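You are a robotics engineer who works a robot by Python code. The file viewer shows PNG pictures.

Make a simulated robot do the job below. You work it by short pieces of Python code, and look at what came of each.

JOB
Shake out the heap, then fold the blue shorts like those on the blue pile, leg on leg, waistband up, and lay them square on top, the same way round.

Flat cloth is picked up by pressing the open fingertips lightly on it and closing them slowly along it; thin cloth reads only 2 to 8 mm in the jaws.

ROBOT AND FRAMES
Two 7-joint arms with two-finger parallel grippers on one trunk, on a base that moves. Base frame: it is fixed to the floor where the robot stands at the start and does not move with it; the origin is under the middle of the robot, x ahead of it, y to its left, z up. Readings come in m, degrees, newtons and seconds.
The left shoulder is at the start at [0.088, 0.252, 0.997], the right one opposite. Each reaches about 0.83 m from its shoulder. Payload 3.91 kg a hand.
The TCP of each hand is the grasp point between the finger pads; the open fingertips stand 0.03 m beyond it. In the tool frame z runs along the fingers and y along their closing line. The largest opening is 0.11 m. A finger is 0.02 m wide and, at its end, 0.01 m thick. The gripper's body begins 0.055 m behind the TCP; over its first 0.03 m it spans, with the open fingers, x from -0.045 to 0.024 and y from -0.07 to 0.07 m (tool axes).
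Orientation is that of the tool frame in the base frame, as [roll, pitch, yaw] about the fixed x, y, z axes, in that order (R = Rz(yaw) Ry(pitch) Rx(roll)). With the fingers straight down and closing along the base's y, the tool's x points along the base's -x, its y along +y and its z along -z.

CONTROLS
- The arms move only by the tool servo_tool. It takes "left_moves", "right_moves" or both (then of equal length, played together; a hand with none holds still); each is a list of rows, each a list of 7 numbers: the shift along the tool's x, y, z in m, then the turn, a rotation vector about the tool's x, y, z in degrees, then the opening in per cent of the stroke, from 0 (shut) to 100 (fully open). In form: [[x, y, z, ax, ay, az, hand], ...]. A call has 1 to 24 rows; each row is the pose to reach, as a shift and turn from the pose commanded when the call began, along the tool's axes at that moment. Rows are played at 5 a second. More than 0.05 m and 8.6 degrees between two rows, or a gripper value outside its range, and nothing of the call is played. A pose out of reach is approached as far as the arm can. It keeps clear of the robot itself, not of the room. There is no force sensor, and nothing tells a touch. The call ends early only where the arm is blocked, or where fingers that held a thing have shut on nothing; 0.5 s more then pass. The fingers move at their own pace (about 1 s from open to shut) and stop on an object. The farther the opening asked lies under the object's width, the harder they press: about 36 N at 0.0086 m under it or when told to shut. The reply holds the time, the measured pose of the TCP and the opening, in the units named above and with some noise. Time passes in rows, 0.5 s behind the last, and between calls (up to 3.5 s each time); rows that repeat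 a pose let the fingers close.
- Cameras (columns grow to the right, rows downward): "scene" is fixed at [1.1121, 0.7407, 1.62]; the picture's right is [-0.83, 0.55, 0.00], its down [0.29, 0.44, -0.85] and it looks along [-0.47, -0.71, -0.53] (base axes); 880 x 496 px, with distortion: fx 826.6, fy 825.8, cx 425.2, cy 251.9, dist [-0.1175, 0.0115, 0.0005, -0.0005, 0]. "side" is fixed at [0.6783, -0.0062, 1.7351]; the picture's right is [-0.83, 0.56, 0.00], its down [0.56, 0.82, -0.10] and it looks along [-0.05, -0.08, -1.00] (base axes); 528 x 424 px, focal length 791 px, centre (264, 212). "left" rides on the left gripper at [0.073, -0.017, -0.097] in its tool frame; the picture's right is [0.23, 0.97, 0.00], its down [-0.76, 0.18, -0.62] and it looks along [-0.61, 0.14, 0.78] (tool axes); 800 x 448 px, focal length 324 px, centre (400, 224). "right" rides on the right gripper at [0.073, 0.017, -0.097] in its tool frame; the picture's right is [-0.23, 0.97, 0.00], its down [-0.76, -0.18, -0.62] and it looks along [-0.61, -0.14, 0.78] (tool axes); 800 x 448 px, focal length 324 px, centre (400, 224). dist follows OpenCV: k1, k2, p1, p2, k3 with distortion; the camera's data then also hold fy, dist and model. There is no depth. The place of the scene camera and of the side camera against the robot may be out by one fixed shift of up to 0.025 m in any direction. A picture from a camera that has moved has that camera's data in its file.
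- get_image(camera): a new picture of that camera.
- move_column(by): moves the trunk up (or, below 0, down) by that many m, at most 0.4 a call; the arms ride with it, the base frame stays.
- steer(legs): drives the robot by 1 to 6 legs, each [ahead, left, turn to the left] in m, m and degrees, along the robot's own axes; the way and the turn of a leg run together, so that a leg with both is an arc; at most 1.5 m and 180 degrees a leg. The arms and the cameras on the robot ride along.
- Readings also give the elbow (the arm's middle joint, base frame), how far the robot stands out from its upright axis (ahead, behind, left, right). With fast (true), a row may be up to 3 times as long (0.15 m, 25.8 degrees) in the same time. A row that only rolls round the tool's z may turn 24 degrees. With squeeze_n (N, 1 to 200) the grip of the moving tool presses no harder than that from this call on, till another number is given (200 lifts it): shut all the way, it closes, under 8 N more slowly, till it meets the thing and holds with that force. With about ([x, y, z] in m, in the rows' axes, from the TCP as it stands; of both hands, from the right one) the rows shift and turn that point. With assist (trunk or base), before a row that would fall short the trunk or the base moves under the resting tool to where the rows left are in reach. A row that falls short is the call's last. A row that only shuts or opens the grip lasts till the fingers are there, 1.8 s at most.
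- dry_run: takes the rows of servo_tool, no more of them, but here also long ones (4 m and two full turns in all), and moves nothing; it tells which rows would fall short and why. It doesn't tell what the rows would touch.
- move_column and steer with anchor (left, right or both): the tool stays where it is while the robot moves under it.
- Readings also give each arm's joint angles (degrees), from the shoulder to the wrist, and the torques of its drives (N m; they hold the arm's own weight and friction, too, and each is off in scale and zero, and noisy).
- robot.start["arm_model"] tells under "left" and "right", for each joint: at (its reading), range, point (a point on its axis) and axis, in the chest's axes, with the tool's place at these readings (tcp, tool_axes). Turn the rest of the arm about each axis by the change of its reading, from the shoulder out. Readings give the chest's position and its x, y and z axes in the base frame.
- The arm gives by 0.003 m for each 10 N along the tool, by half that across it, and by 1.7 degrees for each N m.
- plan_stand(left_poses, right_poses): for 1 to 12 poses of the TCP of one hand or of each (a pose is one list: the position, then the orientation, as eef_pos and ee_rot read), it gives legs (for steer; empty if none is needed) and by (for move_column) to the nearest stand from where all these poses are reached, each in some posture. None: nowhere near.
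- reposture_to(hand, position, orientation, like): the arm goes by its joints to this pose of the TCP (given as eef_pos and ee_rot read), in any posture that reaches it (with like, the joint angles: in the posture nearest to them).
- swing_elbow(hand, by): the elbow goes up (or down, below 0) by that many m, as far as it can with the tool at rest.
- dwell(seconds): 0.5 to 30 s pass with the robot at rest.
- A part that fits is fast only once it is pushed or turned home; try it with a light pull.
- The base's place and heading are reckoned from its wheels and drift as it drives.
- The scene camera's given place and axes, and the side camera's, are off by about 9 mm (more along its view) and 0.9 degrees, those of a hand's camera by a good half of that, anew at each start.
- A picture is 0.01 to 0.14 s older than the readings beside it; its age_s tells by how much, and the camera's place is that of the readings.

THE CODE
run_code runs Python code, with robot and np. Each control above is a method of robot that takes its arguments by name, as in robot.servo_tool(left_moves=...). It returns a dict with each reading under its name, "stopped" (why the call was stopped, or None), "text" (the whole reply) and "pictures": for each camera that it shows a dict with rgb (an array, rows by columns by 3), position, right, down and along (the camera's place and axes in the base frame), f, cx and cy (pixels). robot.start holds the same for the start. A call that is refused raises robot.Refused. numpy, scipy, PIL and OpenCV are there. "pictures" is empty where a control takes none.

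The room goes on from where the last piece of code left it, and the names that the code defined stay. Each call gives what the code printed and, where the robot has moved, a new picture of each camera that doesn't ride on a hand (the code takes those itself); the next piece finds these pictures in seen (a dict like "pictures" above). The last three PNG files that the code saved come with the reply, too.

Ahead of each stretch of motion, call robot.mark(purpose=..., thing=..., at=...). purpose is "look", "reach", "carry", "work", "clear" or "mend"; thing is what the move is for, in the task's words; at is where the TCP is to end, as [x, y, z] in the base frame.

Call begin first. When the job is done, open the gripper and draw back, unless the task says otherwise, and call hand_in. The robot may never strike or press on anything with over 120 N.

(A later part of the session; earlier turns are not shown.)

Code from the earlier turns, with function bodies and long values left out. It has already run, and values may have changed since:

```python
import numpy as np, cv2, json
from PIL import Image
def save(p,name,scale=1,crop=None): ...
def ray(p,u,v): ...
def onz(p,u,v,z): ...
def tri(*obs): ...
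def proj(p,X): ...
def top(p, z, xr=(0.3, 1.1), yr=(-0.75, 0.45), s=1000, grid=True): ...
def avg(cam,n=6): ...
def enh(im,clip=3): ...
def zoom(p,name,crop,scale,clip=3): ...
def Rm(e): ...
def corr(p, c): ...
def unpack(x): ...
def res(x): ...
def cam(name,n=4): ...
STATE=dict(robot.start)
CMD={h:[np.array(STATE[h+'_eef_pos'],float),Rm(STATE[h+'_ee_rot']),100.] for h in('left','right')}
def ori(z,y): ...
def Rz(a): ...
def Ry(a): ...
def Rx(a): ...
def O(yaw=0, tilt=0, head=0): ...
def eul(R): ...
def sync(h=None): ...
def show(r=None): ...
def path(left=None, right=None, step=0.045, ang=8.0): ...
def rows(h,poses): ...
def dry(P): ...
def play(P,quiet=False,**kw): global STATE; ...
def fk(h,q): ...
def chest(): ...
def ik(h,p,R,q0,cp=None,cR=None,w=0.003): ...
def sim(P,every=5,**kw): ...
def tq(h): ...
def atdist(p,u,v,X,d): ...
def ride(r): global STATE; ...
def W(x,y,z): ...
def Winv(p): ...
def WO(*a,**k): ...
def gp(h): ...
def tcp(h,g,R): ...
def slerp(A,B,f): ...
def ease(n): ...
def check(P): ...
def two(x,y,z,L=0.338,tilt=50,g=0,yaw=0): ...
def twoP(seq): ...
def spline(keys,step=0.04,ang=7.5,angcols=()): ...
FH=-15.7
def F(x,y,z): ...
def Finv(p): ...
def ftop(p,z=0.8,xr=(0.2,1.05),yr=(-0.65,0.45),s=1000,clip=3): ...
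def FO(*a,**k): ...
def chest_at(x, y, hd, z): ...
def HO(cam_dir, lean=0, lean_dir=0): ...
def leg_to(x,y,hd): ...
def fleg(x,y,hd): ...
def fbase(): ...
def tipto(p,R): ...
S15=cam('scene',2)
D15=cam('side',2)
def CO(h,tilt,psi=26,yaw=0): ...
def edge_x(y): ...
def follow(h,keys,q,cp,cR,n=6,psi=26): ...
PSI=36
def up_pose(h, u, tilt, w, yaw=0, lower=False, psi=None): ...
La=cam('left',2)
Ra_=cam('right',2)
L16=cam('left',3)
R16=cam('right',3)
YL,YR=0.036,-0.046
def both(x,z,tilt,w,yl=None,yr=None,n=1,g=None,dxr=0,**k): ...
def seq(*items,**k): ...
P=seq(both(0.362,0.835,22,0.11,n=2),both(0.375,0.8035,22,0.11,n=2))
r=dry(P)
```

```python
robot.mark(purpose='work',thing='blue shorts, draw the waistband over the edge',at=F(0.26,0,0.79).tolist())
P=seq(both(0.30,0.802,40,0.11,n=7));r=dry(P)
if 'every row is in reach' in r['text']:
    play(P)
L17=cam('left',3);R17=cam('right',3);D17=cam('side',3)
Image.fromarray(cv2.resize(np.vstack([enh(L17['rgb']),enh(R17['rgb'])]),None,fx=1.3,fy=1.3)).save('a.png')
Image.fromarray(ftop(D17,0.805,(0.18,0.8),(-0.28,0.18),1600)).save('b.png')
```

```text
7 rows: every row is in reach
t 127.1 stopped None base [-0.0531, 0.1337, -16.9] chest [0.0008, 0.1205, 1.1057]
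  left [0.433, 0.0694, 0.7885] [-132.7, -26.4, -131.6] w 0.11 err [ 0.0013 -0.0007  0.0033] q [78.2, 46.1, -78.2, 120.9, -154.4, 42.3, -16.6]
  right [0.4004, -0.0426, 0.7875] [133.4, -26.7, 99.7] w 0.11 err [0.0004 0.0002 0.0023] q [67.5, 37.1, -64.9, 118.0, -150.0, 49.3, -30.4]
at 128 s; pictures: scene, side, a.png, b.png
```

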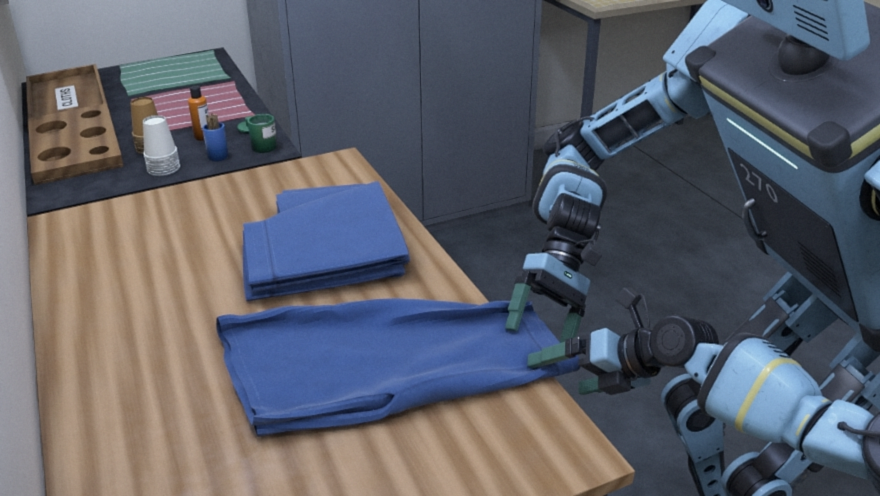

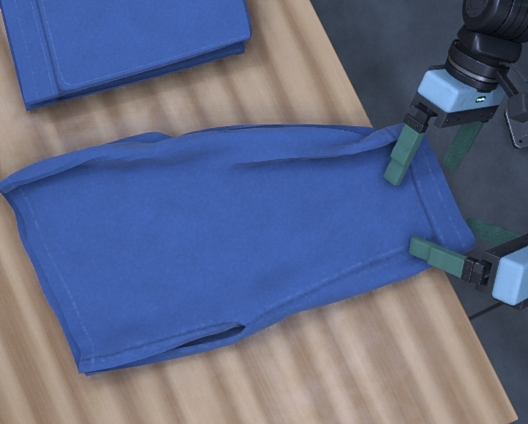

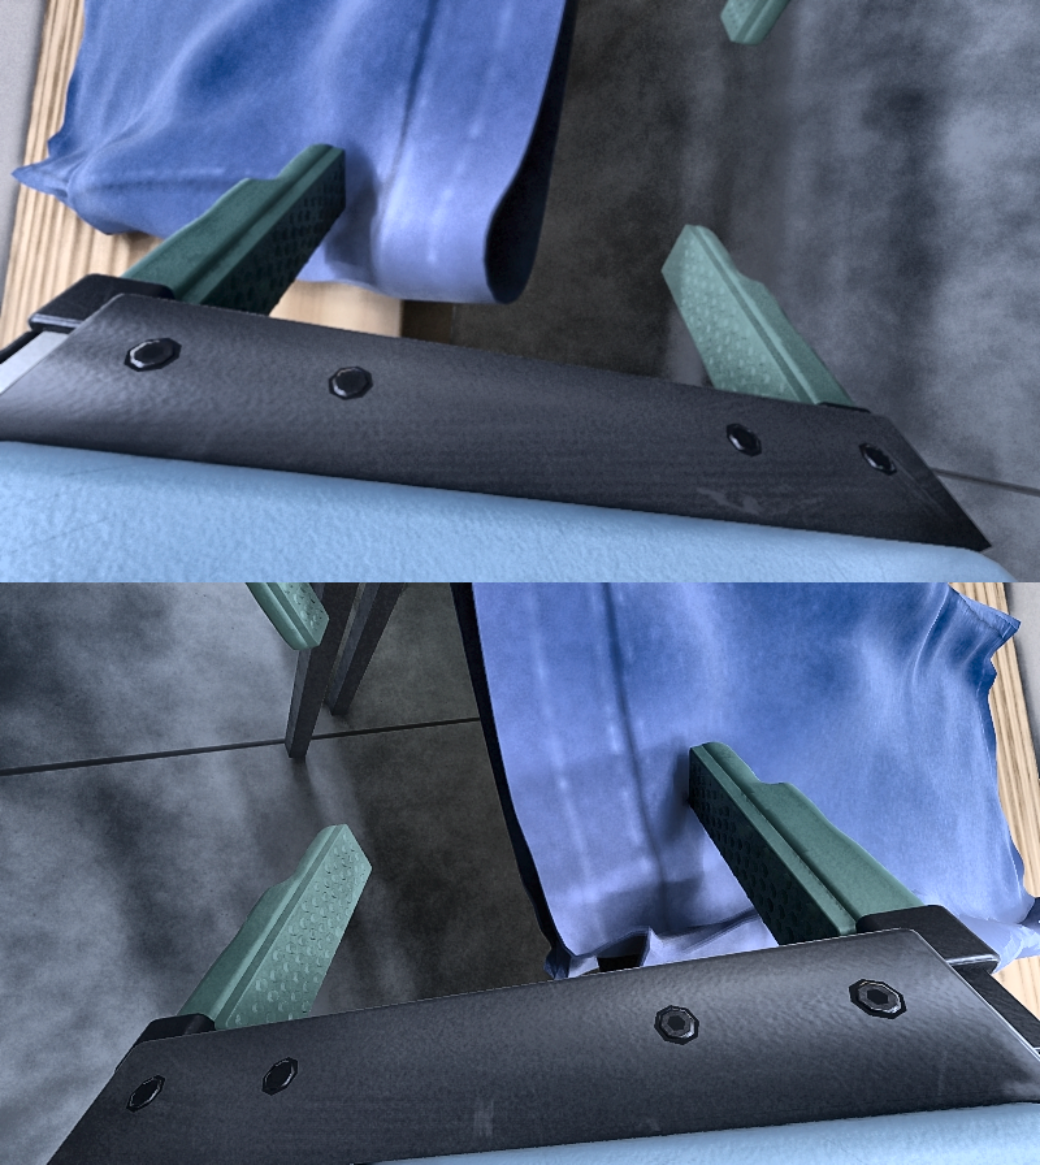

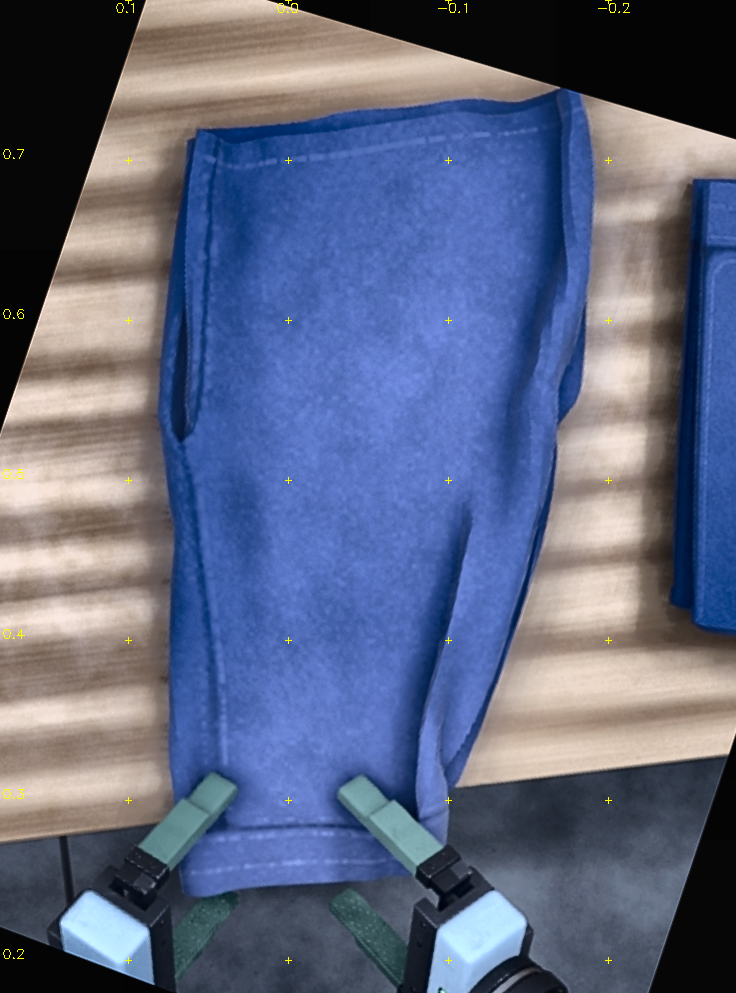

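```python
robot.mark(purpose='reach',thing='waistband of the blue shorts',at=F(0.26,0,0.825).tolist())
P=seq(both(0.298,0.805,52,0.06,n=4,yaw=2,dxr=0.003),both(0.288,0.812,54,0.03,n=2,yaw=4,dxr=0.008),both(0.284,0.816,54,0.006,n=2,yaw=4,dxr=0.008,g=0),both(0.284,0.816,54,0.006,n=1,yaw=4,dxr=0.008,g=0));r=dry(P)
if 'every row is in reach' in r['text']:
    play(P)
L17=cam('left',3);R17=cam('right',3);D17=cam('side',3)
Image.fromarray(cv2.resize(np.vstack([enh(L17['rgb']),enh(R17['rgb'])]),None,fx=1.3,fy=1.3)).save('a.png')
Image.fromarray(ftop(D17,0.805,(0.18,0.8),(-0.28,0.18),1600)).save('b.png')
```

```text
9 rows: every row is in reach
t 129.6 stopped None base [-0.0531, 0.1336, -16.9] chest [0.0012, 0.1206, 1.1053]
  left [0.4498, 0.0636, 0.8281] [-120.4, -20.2, -132.3] w 0.0063 err [0.     0.0002 0.0003] q [49.5, 32.2, -43.1, 124.5, -162.3, 53.6, -43.7]
  right [0.4279, -0.0519, 0.8286] [120.6, -20.0, 108.5] w 0.0059 err [-0.0002  0.0003  0.0008] q [70.1, 38.3, -64.2, 118.0, -154.9, 42.4, -35.7]
at 130 s; pictures: scene, side, a.png, b.png
```

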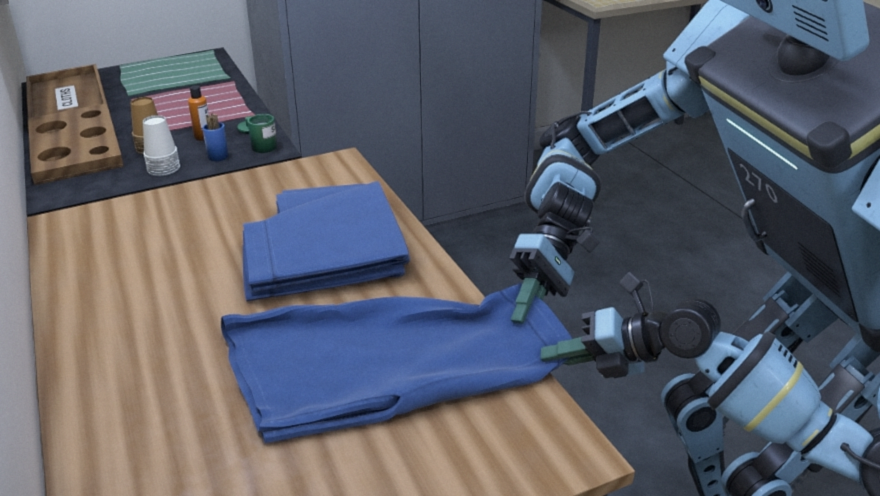

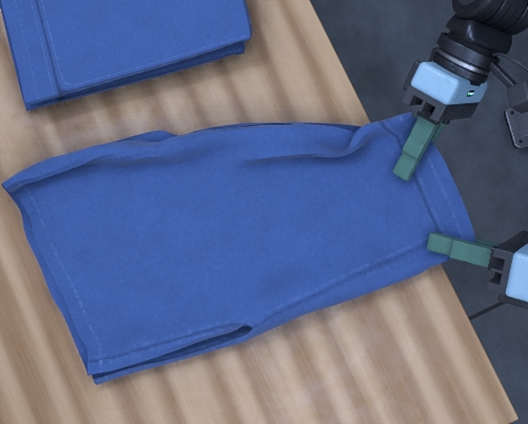

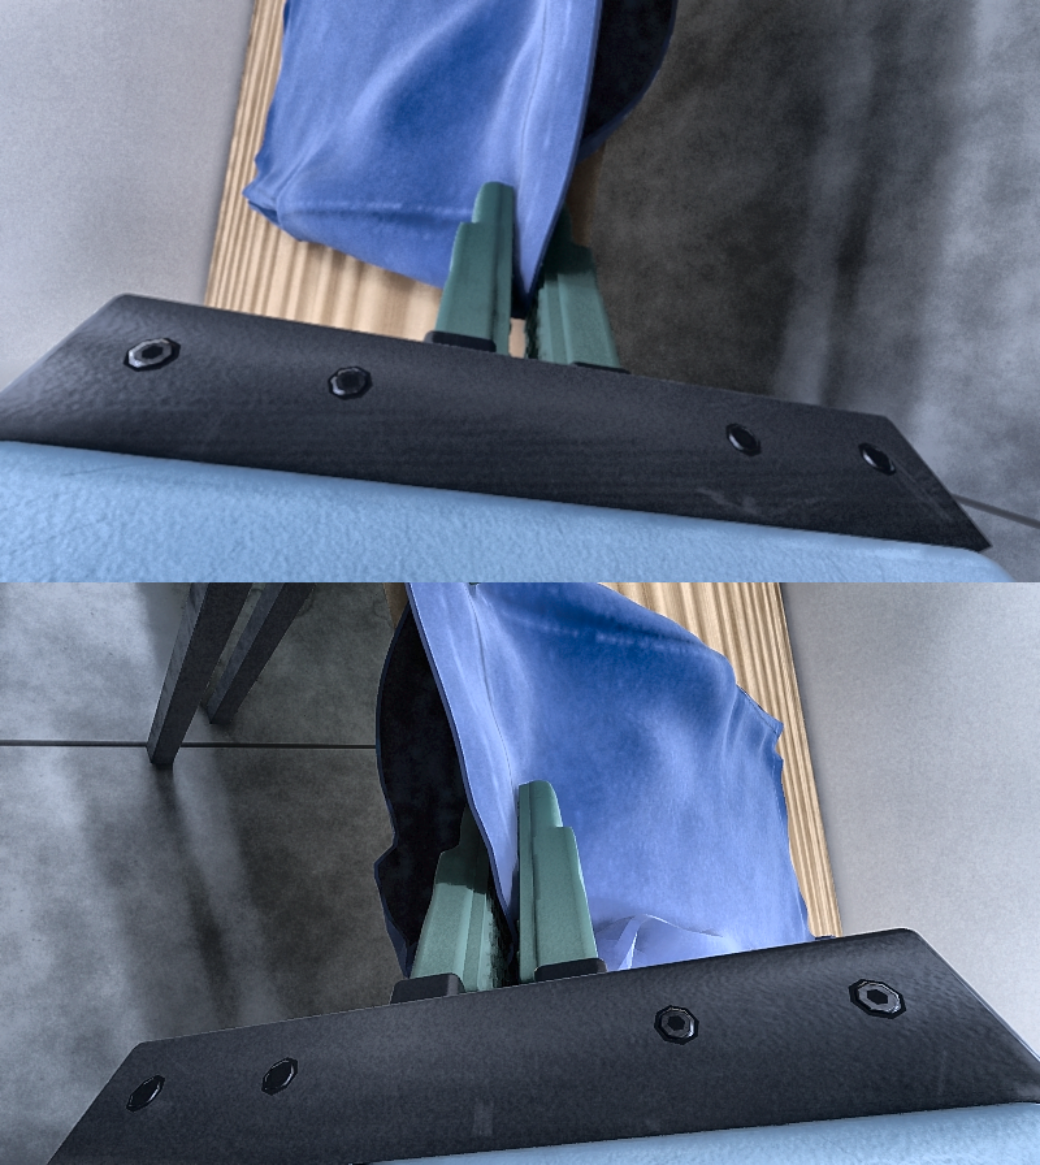

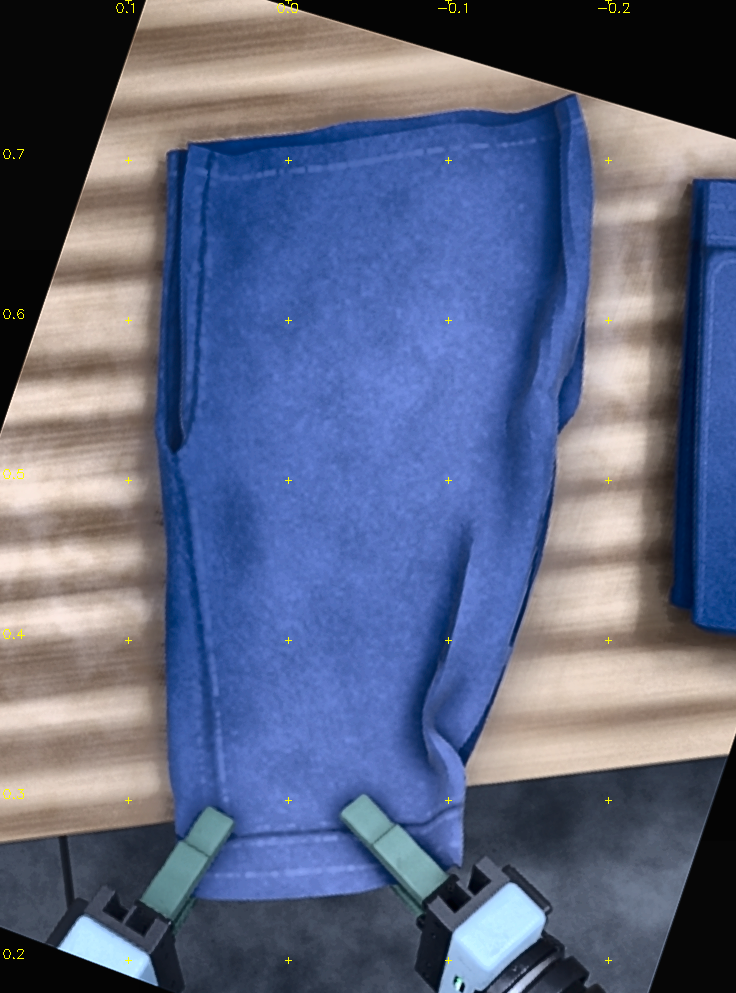

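```python
def gam(p,crop,scale,g=0.5):
    im=p['rgb'][crop[1]:crop[3],crop[0]:crop[2]].astype(float)/255
    return enh(cv2.resize((im**g*255).astype(np.uint8),None,fx=scale,fy=scale,interpolation=cv2.INTER_CUBIC),3)
R17=cam('right',10);L17=cam('left',10);S17=cam('scene',6)
Image.fromarray(gam(R17,(250,0,500,340),3.2)).save('a.png');Image.fromarray(gam(L17,(320,0,560,300),3.2)).save('b.png');Image.fromarray(gam(S17,(450,250,620,400),6,0.7)).save('c.png')
```

```text
at 130 s; pictures: a.png, b.png, c.png
```

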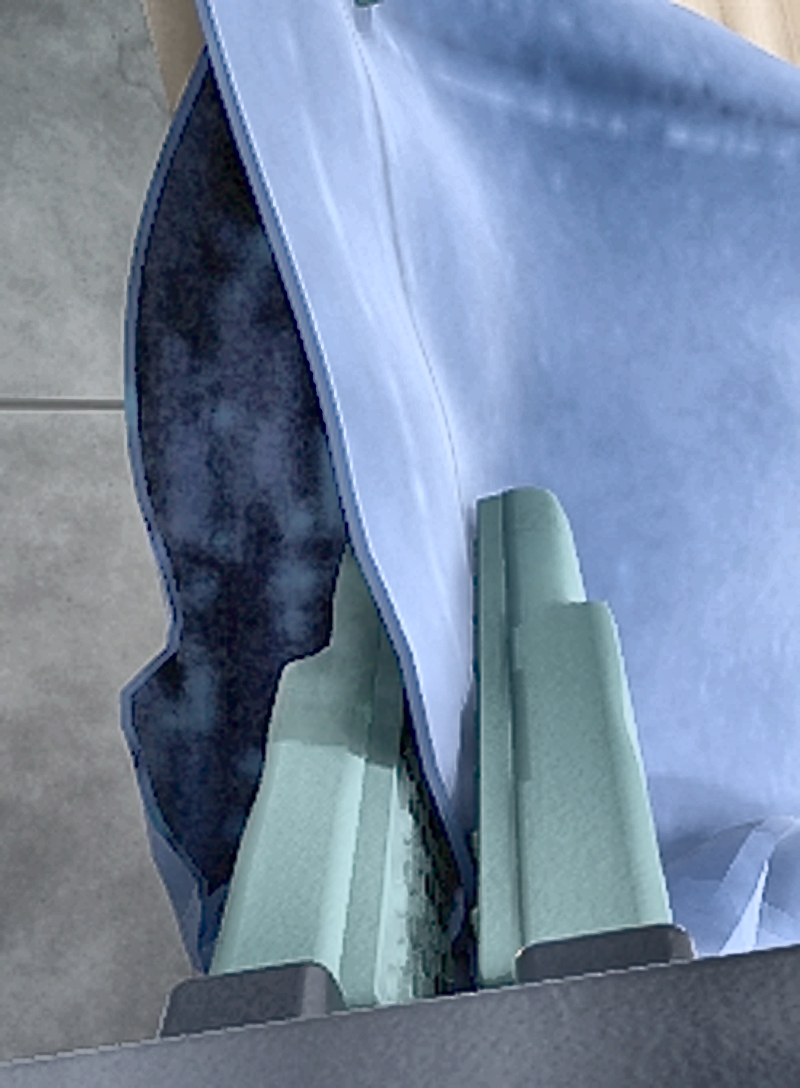

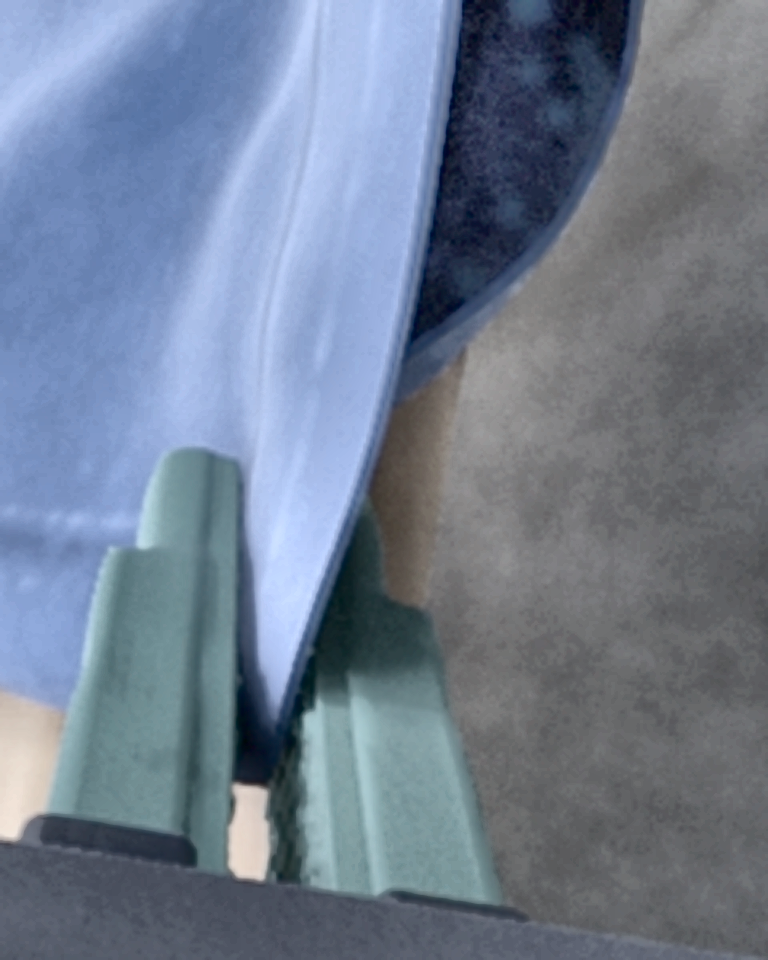

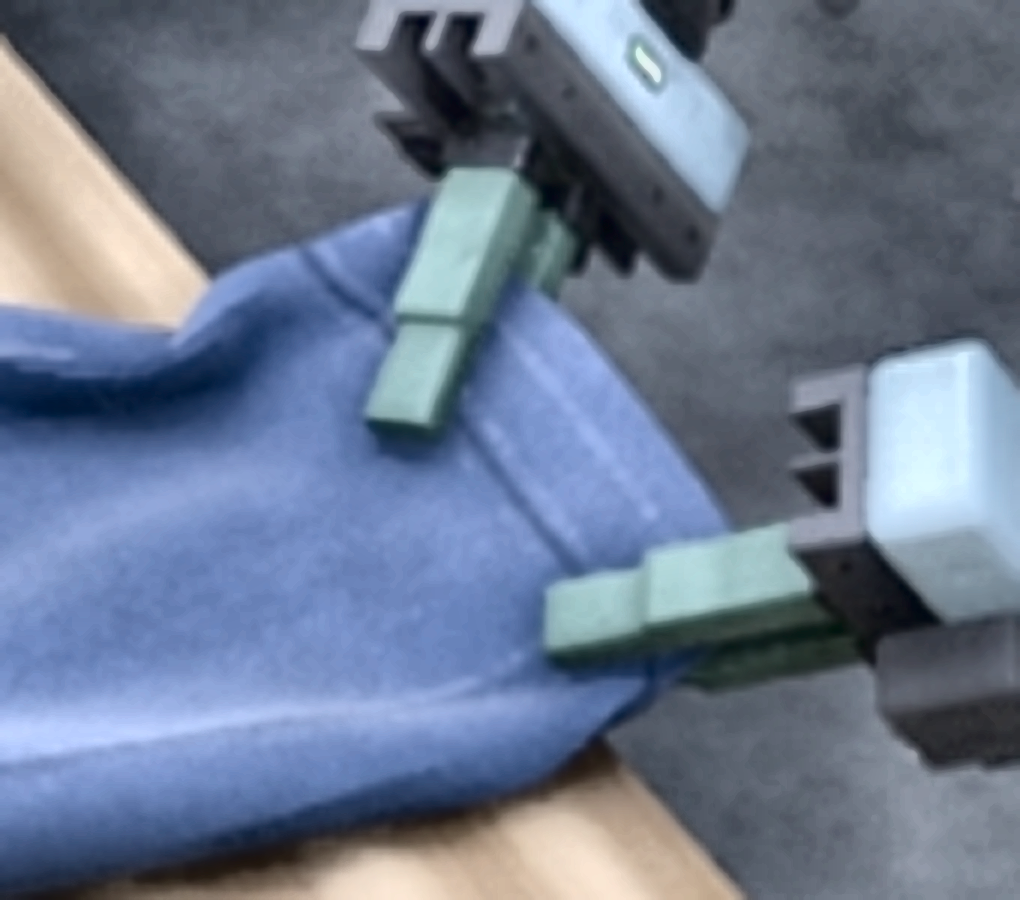

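```python
def band(x,z,tilt,yaw=4,dy=0,n=1,w=0.006,g=0):
    # both tips, the left-right line turned by yaw
    c=np.array([x,-0.005+dy,z]);d=Rz(yaw+1.5)@np.array([0,0.041,0]);out=[]
    for h,s in(('left',1),('right',-1)):
        R=CO(h,tilt,PSI,yaw);out.append([F(*(c+s*d))-R[:,2]*0.03,R,g,n])
    return out
P=seq(band(0.262,0.87,48),band(0.235,0.96,35),band(0.225,1.045,22,dy=-0.005),step=0.03);sim(P,every=4);r=dry(P)
robot.mark(purpose='work',thing='blue shorts, fold the waistband up',at=F(0.46,0,0.85).tolist())
if 'every row is in reach' in r['text']:
    play(P)
D18=cam('side',3);S18=cam('scene',3)
Image.fromarray(np.hstack([ftop(p,0.805,(0.15,0.65),(-0.28,0.18),1400) for p in(D18,S18)])).save('a.png');zoom(S18,'b.png',(320,80,660,440),2.8)
```

```text
left 3 [0.423 0.071 0.91 ] [  60.   31.  -39.  135. -148.   76.  -37.] 0.0 0.0
left 7 [0.404 0.075 1.009] [  78.   24.  -32.  134. -124.  100.  -23.] 0.0 0.0
left 9 [0.4   0.073 1.068] [  89.   19.  -28.  127. -112.  109.  -15.] 0.0 0.0
right 3 [ 0.401 -0.044  0.91 ] [  81.   39.  -61.  128. -138.   59.  -31.] 0.0 0.0
right 7 [ 0.382 -0.04   1.009] [  96.   36.  -54.  127. -111.   76.  -24.] 0.0 0.0
right 9 [ 0.378 -0.042  1.068] [105.  32. -49. 120. -96.  84. -21.] 0.0 0.0
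10 rows: every row is in reach
t 132.1 stopped None base [-0.0532, 0.1337, -16.9] chest [0.0013, 0.1206, 1.1049]
  left [0.4, 0.0738, 1.0675] [-153.6, -32.9, -116.9] w 0.0062 err [ 0.0002  0.0008 -0.    ] q [95.3, 27.7, -36.6, 127.1, -105.8, 98.6, -11.4]
  right [0.3776, -0.0416, 1.068] [153.4, -32.9, 93.5] w 0.0059 err [-0.0006  0.0007  0.0005] q [104.8, 32.2, -49.4, 120.0, -96.4, 84.3, -20.9]
at 132 s; pictures: scene, side, a.png, b.png
```

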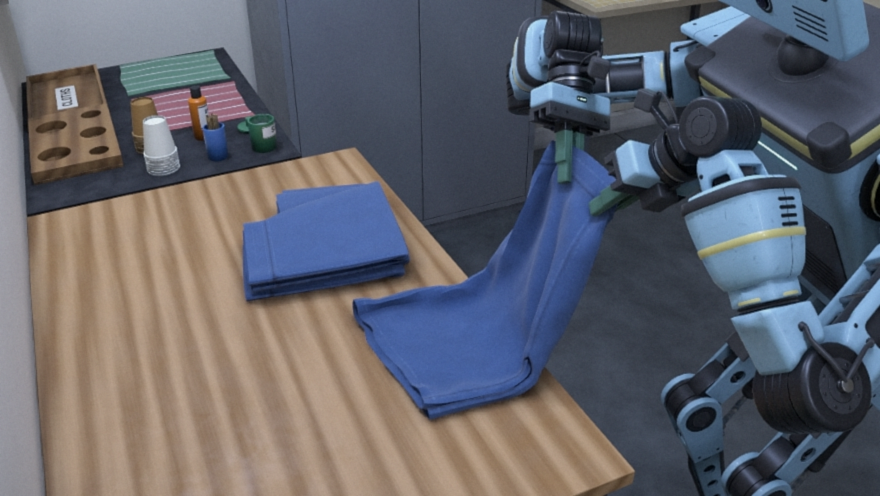

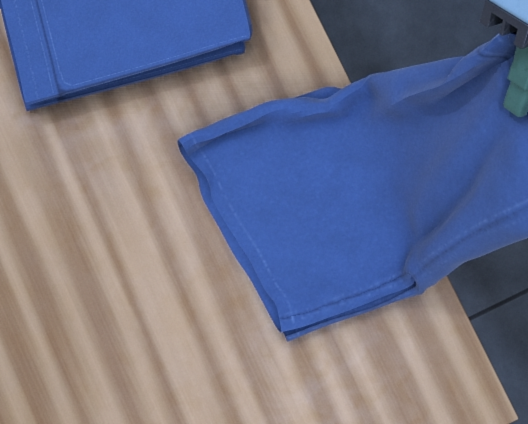

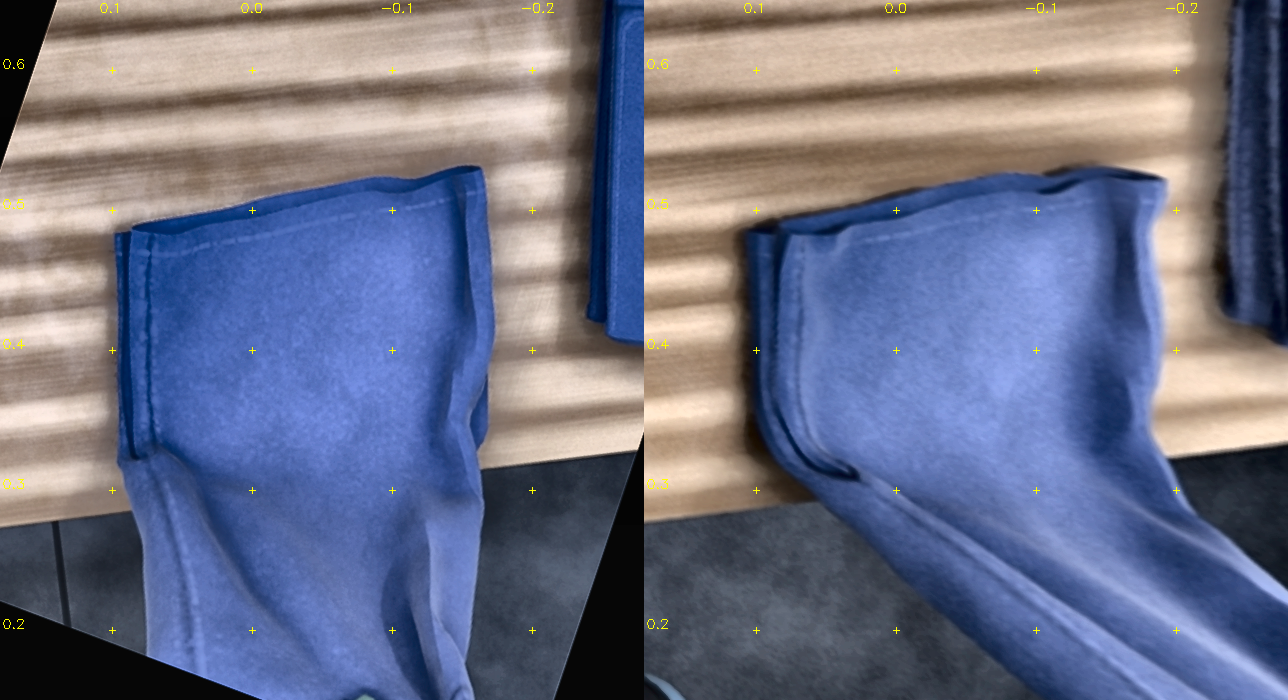

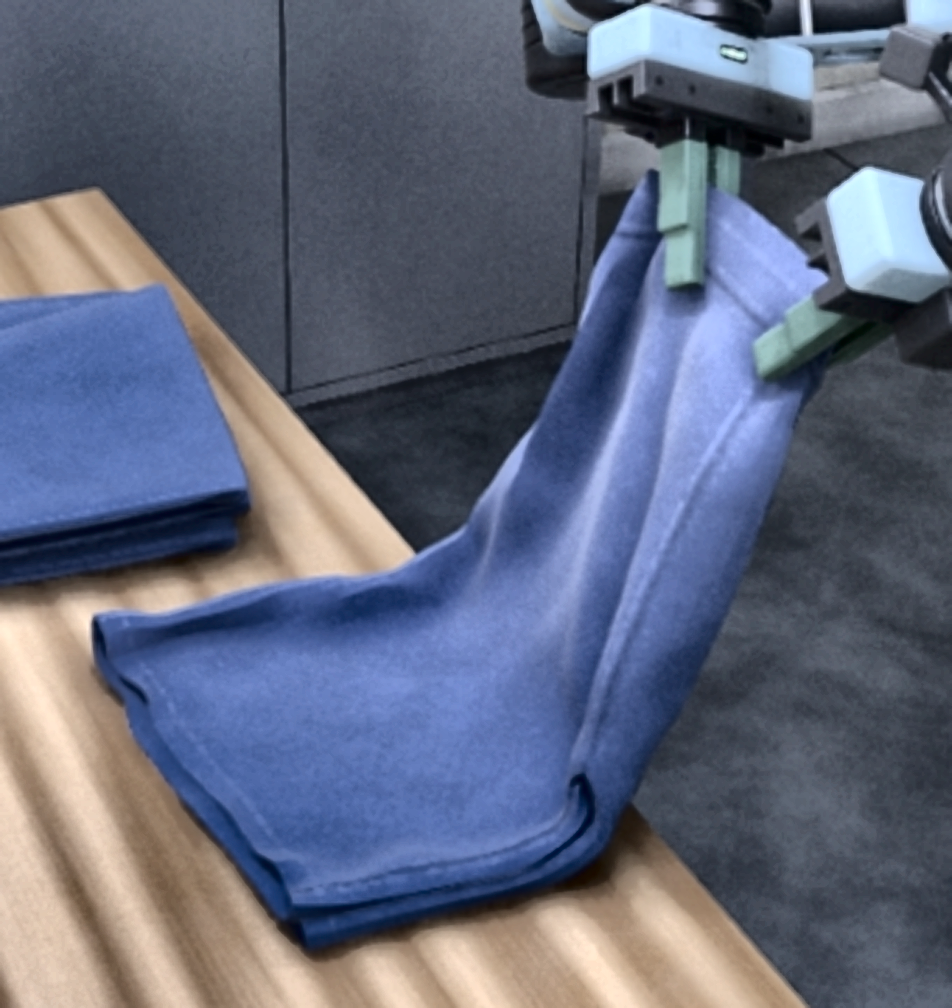

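```python
P=seq(band(0.168,1.035,24,yaw=5,dy=-0.005,n=4),band(0.20,1.03,14,yaw=6,dy=0.005,n=2),band(0.24,1.018,4,yaw=7,dy=0.015,n=2),step=0.03);sim(P,every=2);r=dry(P)
if 'every row is in reach' in r['text']:
    play(P)
D18=cam('side',3);S18=cam('scene',3)
Image.fromarray(np.hstack([ftop(p,0.805,(0.15,0.65),(-0.28,0.18),1400) for p in(D18,S18)])).save('a.png');zoom(S18,'b.png',(320,80,660,440),2.8)
```

```text
left 1 [0.371 0.081 1.062] [  94.   28.  -37.  134. -107.  100.   -6.] 0.0 0.0
left 3 [0.343 0.089 1.057] [  94.   28.  -37.  140. -107.  101.   -1.] 0.0 0.0
left 5 [0.38  0.089 1.054] [  93.   29.  -35.  129. -101.  101.   -4.] 0.0 0.0
left 7 [0.424 0.087 1.042] [ 92.  28. -34. 117. -96. 101. -10.] 0.0 0.0
right 1 [ 0.351 -0.035  1.062] [104.  34. -49. 126. -97.  84. -17.] 0.0 0.0
right 3 [ 0.323 -0.027  1.057] [103.  35. -49. 132. -98.  84. -13.] 0.0 0.0
right 5 [ 0.362 -0.027  1.054] [104.  30. -50. 119. -91.  86. -19.] 0.0 0.0
right 7 [ 0.408 -0.029  1.042] [105.  25. -51. 103. -86.  89. -25.] 0.0 0.0
8 rows: every row is in reach
t 135.1 stopped None base [-0.0532, 0.1336, -16.9] chest [0.0009, 0.1206, 1.1057]
  left [0.4234, 0.0879, 1.0418] [-175.0, -35.9, -101.8] w 0.006 err [-0.0005  0.0009 -0.0004] q [94.0, 31.2, -37.5, 116.9, -93.8, 96.8, -9.4]
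  right [0.4077, -0.0281, 1.0426] [174.9, -35.9, 84.3] w 0.0059 err [-0.0006  0.0011  0.0004] q [104.8, 24.9, -51.9, 102.6, -85.5, 89.1, -25.3]
at 135 s; pictures: scene, side, a.png, b.png
```

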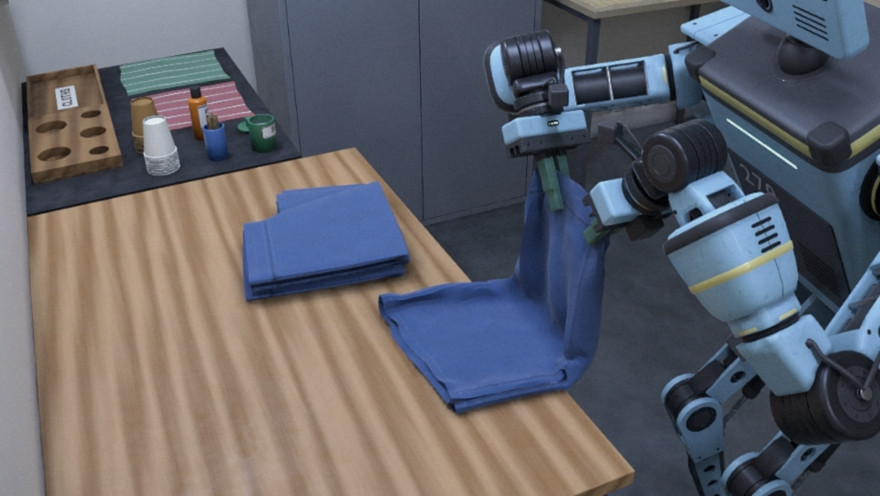

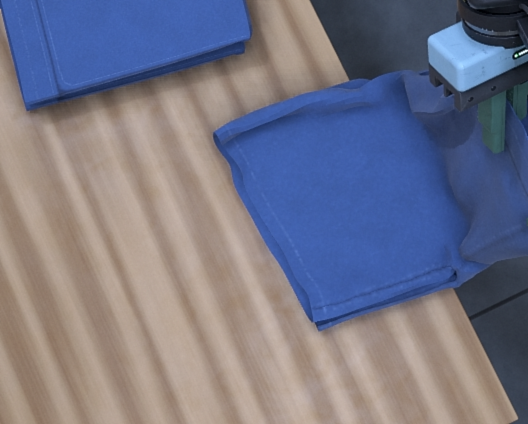

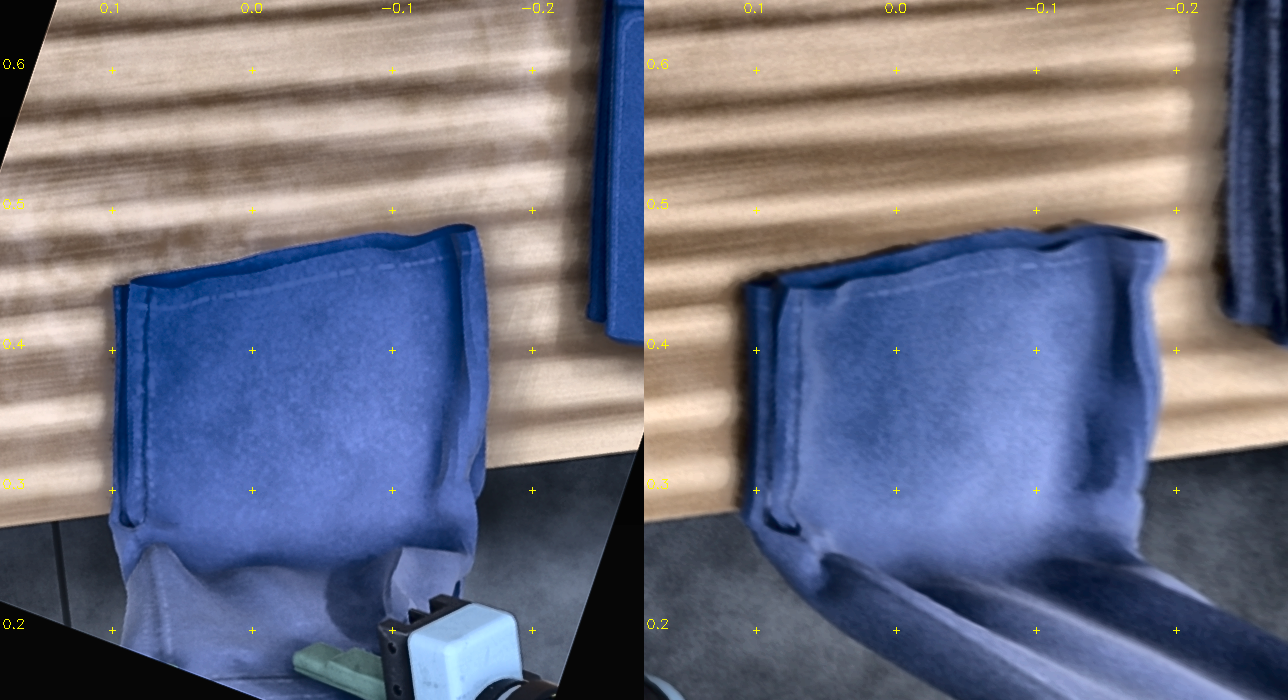

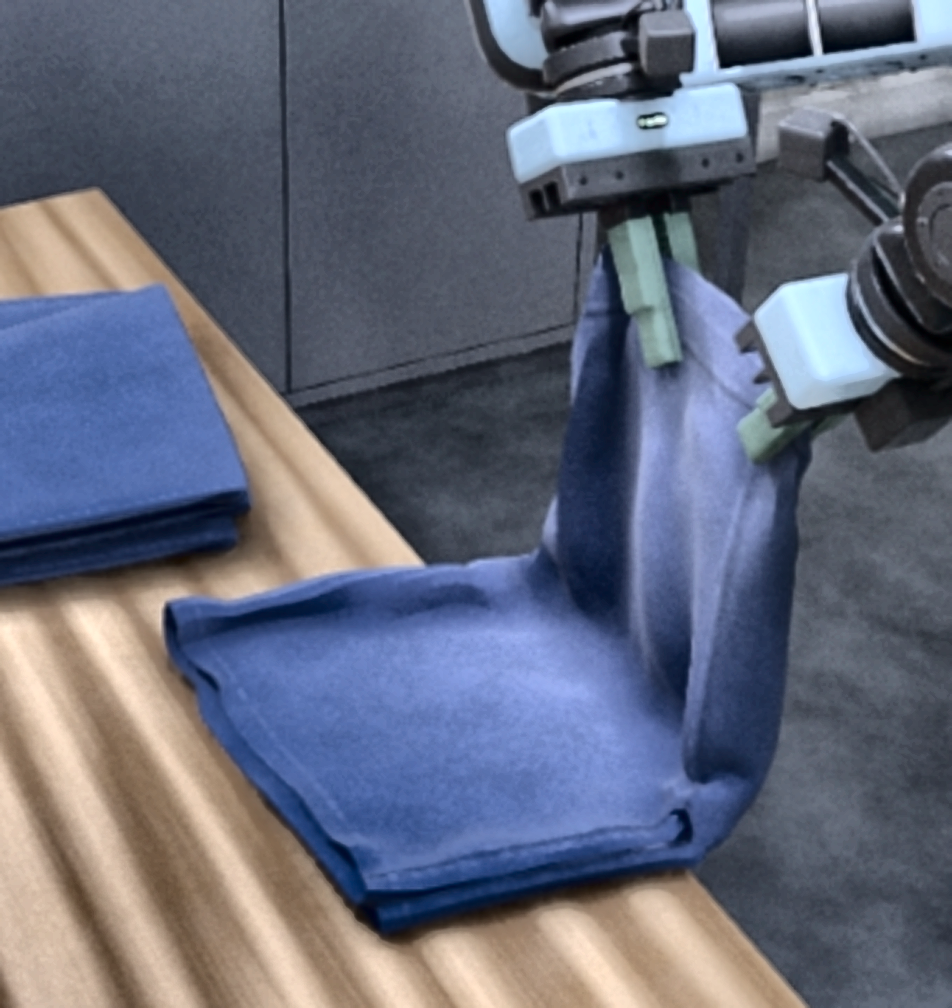

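```python
(bx,by),bh=fbase()
r=ride(robot.steer(legs=[fleg(bx+0.112,by+0.016,bh)]));print(fbase())
print([Finv(CMD[h][0]+CMD[h][1][:,2]*0.03).round(3) for h in CMD])
P=seq(band(0.405,0.965,-10,yaw=6,dy=0.038),band(0.447,0.89,-22,yaw=6,dy=0.045),band(0.463,0.84,-28,yaw=6,dy=0.047,n=2),step=0.028);sim(P,every=2);r=dry(P)
```

```text
t 137.4 stopped None base [0.0612, 0.1227, -17.4] chest [0.1126, 0.1052, 1.1055]
  left [0.5351, 0.0727, 1.0415] [-175.0, -35.9, -101.7] w 0.0062 err [0. 0. 0.] q [94.1, 31.2, -37.5, 117.0, -93.8, 96.8, -9.4]
  right [0.5192, -0.0432, 1.0418] [174.9, -35.9, 84.3] w 0.0059 err [0. 0. 0.] q [104.7, 25.0, -51.9, 102.9, -85.7, 89.0, -25.2]
(array([-0.129,  0.004]), -1.7)
[array([0.345, 0.067, 1.017]), array([ 0.357, -0.014,  1.018])]
left 1 [0.576 0.067 1.006] [ 92.  29. -39. 104. -91.  97. -17.] 0.0 0.0
left 3 [0.608 0.062 0.97 ] [ 91.  27. -40.  91. -89.  98. -23.] 0.0 0.0
left 5 [0.631 0.059 0.932] [ 90.  24. -41.  80. -88.  98. -29.] 0.0 0.0
left 7 [0.652 0.057 0.887] [ 90.  20. -43.  67. -88.  99. -37.] 0.0 0.0
left 8 [0.661 0.055 0.861] [ 91.  18. -44.  58. -88.  99. -41.] 0.0 0.0
right 1 [ 0.559 -0.049  1.007] [104.  20. -54.  88. -83.  91. -31.] 0.0 0.0
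right 3 [ 0.59  -0.054  0.97 ] [103.  15. -56.  73. -81.  94. -37.] 0.0 0.0
right 5 [ 0.614 -0.057  0.932] [103.  10. -57.  58. -81.  96. -44.] 0.0 0.0
right 7 [ 0.634 -0.059  0.887] [105.   1. -59.  35. -81.  99. -56.] 0.0 0.0
right 8 [ 0.644 -0.061  0.861] [109.  -8. -60.  11. -82. 100. -68.] 0.003 0.8
9 rows: right hand would fall short: row 9 (row 9: the arm is stretched; short by 0.007 m and 1.0 degrees; the last pose is in reach with the trunk moved by -0.05 m; with assist the robot looks for a place from which the rows are in reach)
at 138 s; pictures: scene, side
```

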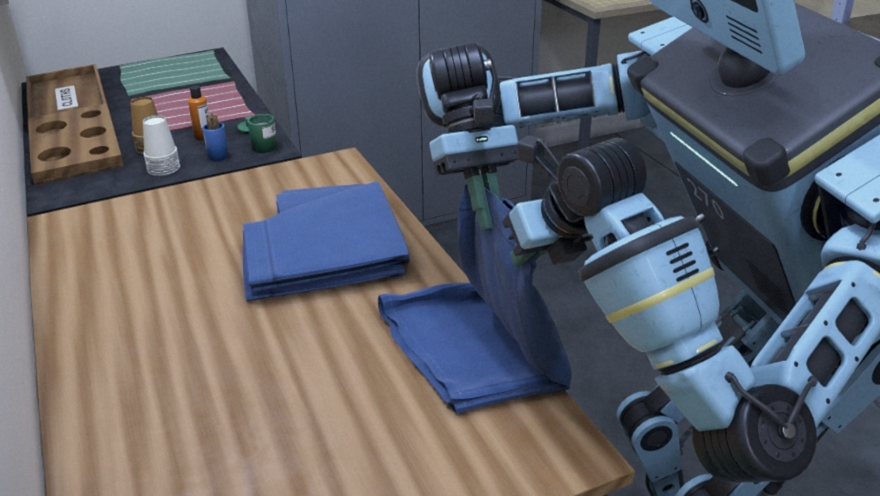

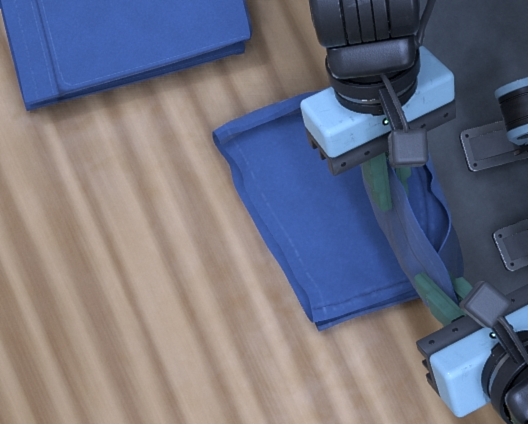

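```python
def elbows(P):
    cp,cR=chest()
    for h in P:
        q=np.array(STATE[h+'_joint angles'],float);lo=[]
        for p,R,g in P[h]:
            q,e,a=ik(h,p,R,q,w=0.02);lo.append(Finv(cp+cR@fk(h,q)[2][3]))
        lo=np.array(lo);print(h,'elbow lowest',lo[lo[:,2].argmin()].round(3),'last',lo[-1].round(3))
P=seq(band(0.405,0.965,-8,yaw=6,dy=0.038),band(0.447,0.89,-17,yaw=6,dy=0.045),band(0.463,0.838,-22,yaw=6,dy=0.047,n=2),step=0.028);elbows(P);r=dry(P)
if 'every row is in reach' in r['text']:
    play(P)
D19=cam('side',3);S19=cam('scene',3)
Image.fromarray(np.hstack([ftop(p,0.82,(0.15,0.65),(-0.28,0.18),1400) for p in(D19,S19)])).save('a.png');zoom(S19,'b.png',(320,200,640,440),3.4)
```

```text
left elbow lowest [0.234 0.344 0.947] last [0.234 0.344 0.947]
right elbow lowest [ 0.26  -0.265  1.008] last [ 0.261 -0.236  1.013]
9 rows: every row is in reach
t 141.3 stopped None base [0.0616, 0.1226, -17.4] chest [0.1121, 0.1051, 1.1056]
  left [0.6585, 0.0552, 0.8608] [153.6, -33.2, -84.5] w 0.006 err [-0.0004 -0.0004  0.0003] q [89.0, 20.9, -44.8, 65.8, -89.8, 95.0, -40.7]
  right [0.6408, -0.0605, 0.8613] [-153.5, -33.2, 65.1] w 0.0059 err [-0.0004 -0.0002  0.0008] q [103.5, 0.5, -60.3, 32.8, -82.1, 95.2, -60.1]
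at 141 s; pictures: scene, side, a.png, b.png
```

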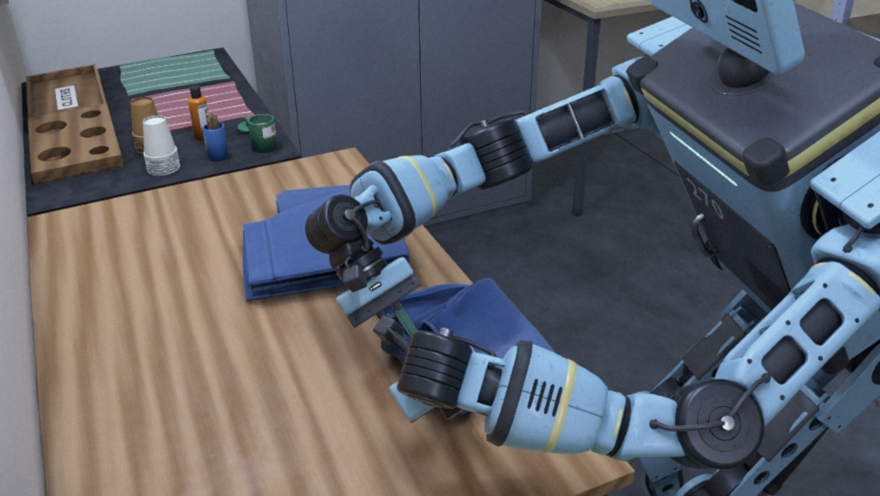

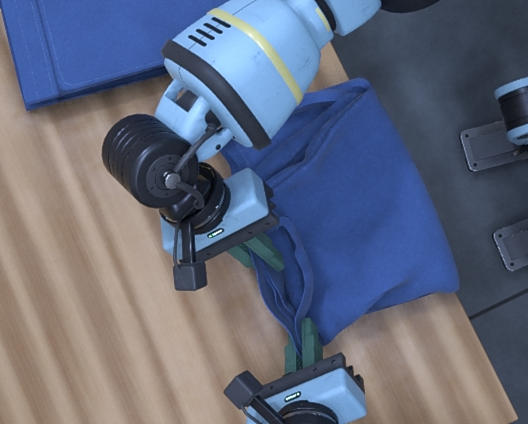

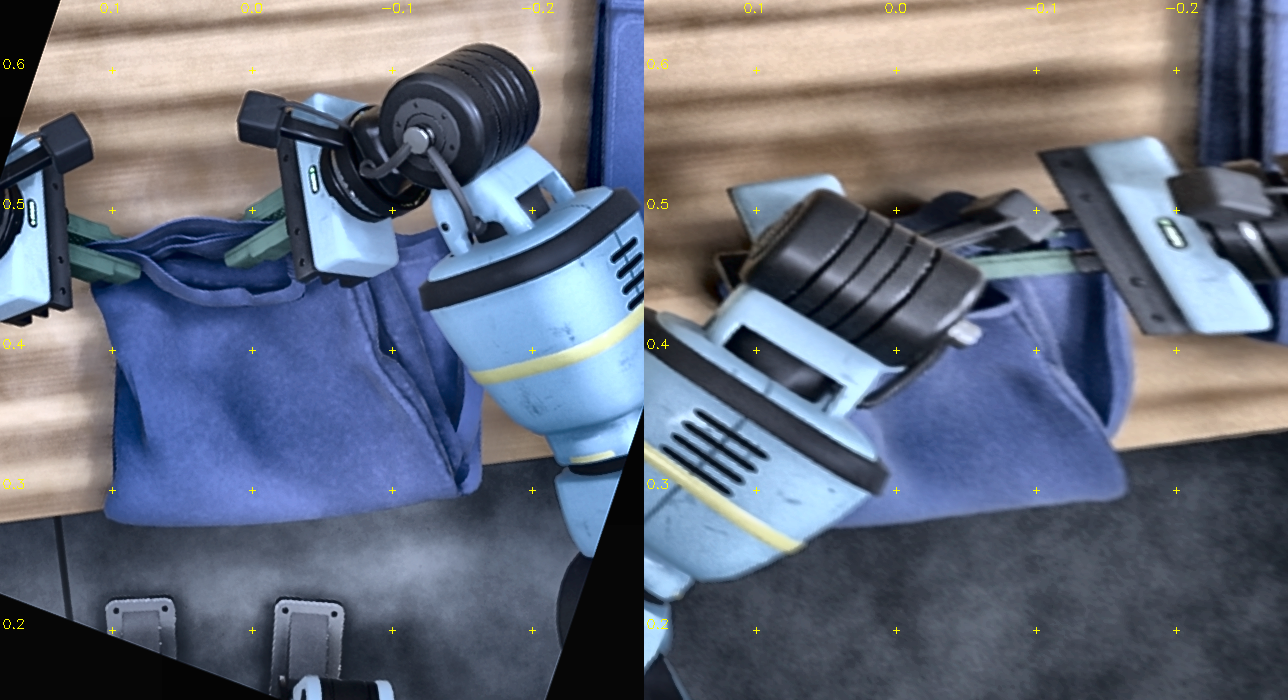

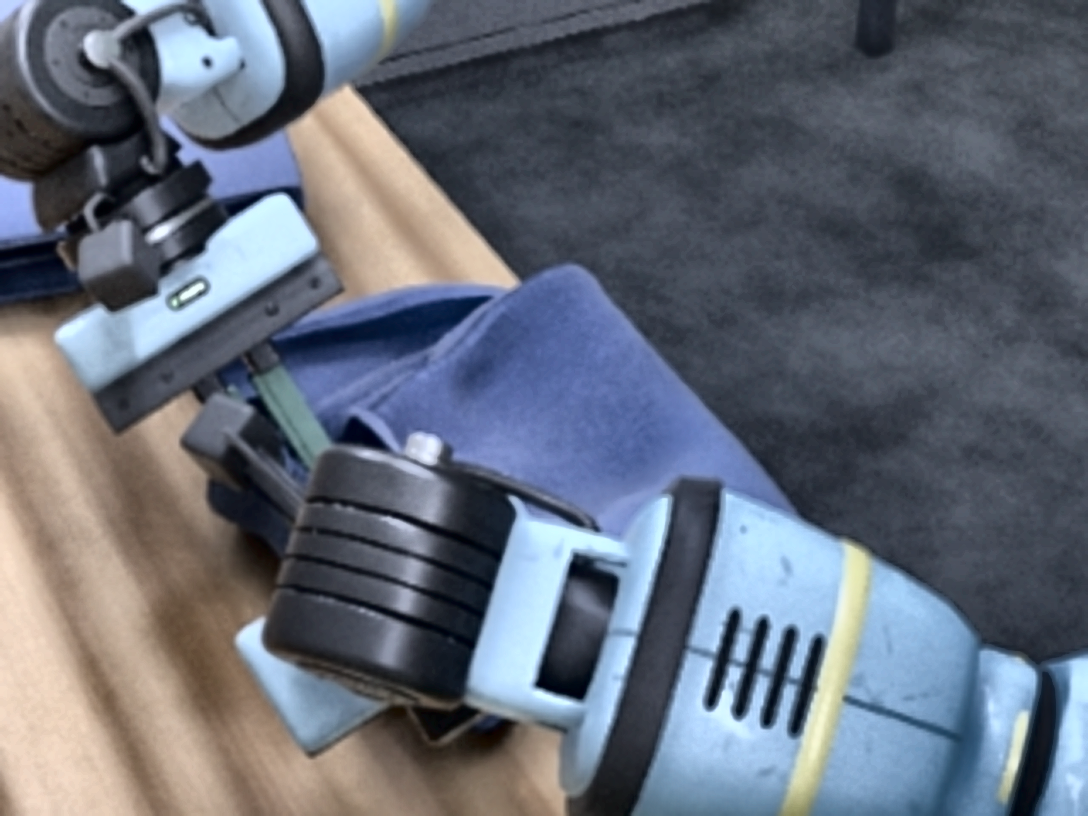

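```python
wp={}
for h,s in(('left',1),('right',-1)):
    p,R,_=CMD[h];p=p.copy();fw=Rz(FH)@np.array([1,0,0]);lat=Rz(FH)@np.array([0,s,0])
    wp[h]=[(p+fw*0.006,R,20,3),(p+fw*0.012-R[:,2]*0.04-[0,0,0.006],R,24,2),(p+fw*0.012-R[:,2]*0.085-[0,0,0.006],R,26,2)]
a,b=both(0.36,0.94,18,0.09,yl=0.10,yr=-0.13,yaw=6)
wp['left'].append(a);wp['right'].append(b)
P=path(**wp,step=0.04);elbows(P);r=dry(P)
robot.mark(purpose='clear',thing='blue shorts',at=a[0].tolist())
if 'every row is in reach' in r['text']:
    play(P)
D19=cam('side',3);S19=cam('scene',3);L19=cam('left',3);R19=cam('right',3)
Image.fromarray(np.hstack([ftop(p,0.82,(0.15,0.65),(-0.28,0.18),1400) for p in(D19,S19)])).save('a.png');zoom(S19,'b.png',(320,200,640,470),3.4)
Image.fromarray(cv2.resize(np.vstack([enh(L19['rgb']),enh(R19['rgb'])]),None,fx=1.3,fy=1.3)).save('c.png')
```

```text
left elbow lowest [0.151 0.461 0.932] last [0.151 0.461 0.932]
right elbow lowest [ 0.153 -0.478  0.98 ] last [ 0.118 -0.509  0.984]
13 rows: right hand would fall short: row 5, 6, 7 (row 5: the arm is stretched; short by 0.016 m and 0.0 degrees; another posture of the arm reaches the last pose; with assist the robot looks for a place from which the rows are in reach)
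at 141 s; pictures: scene, side, a.png, b.png, c.png
```

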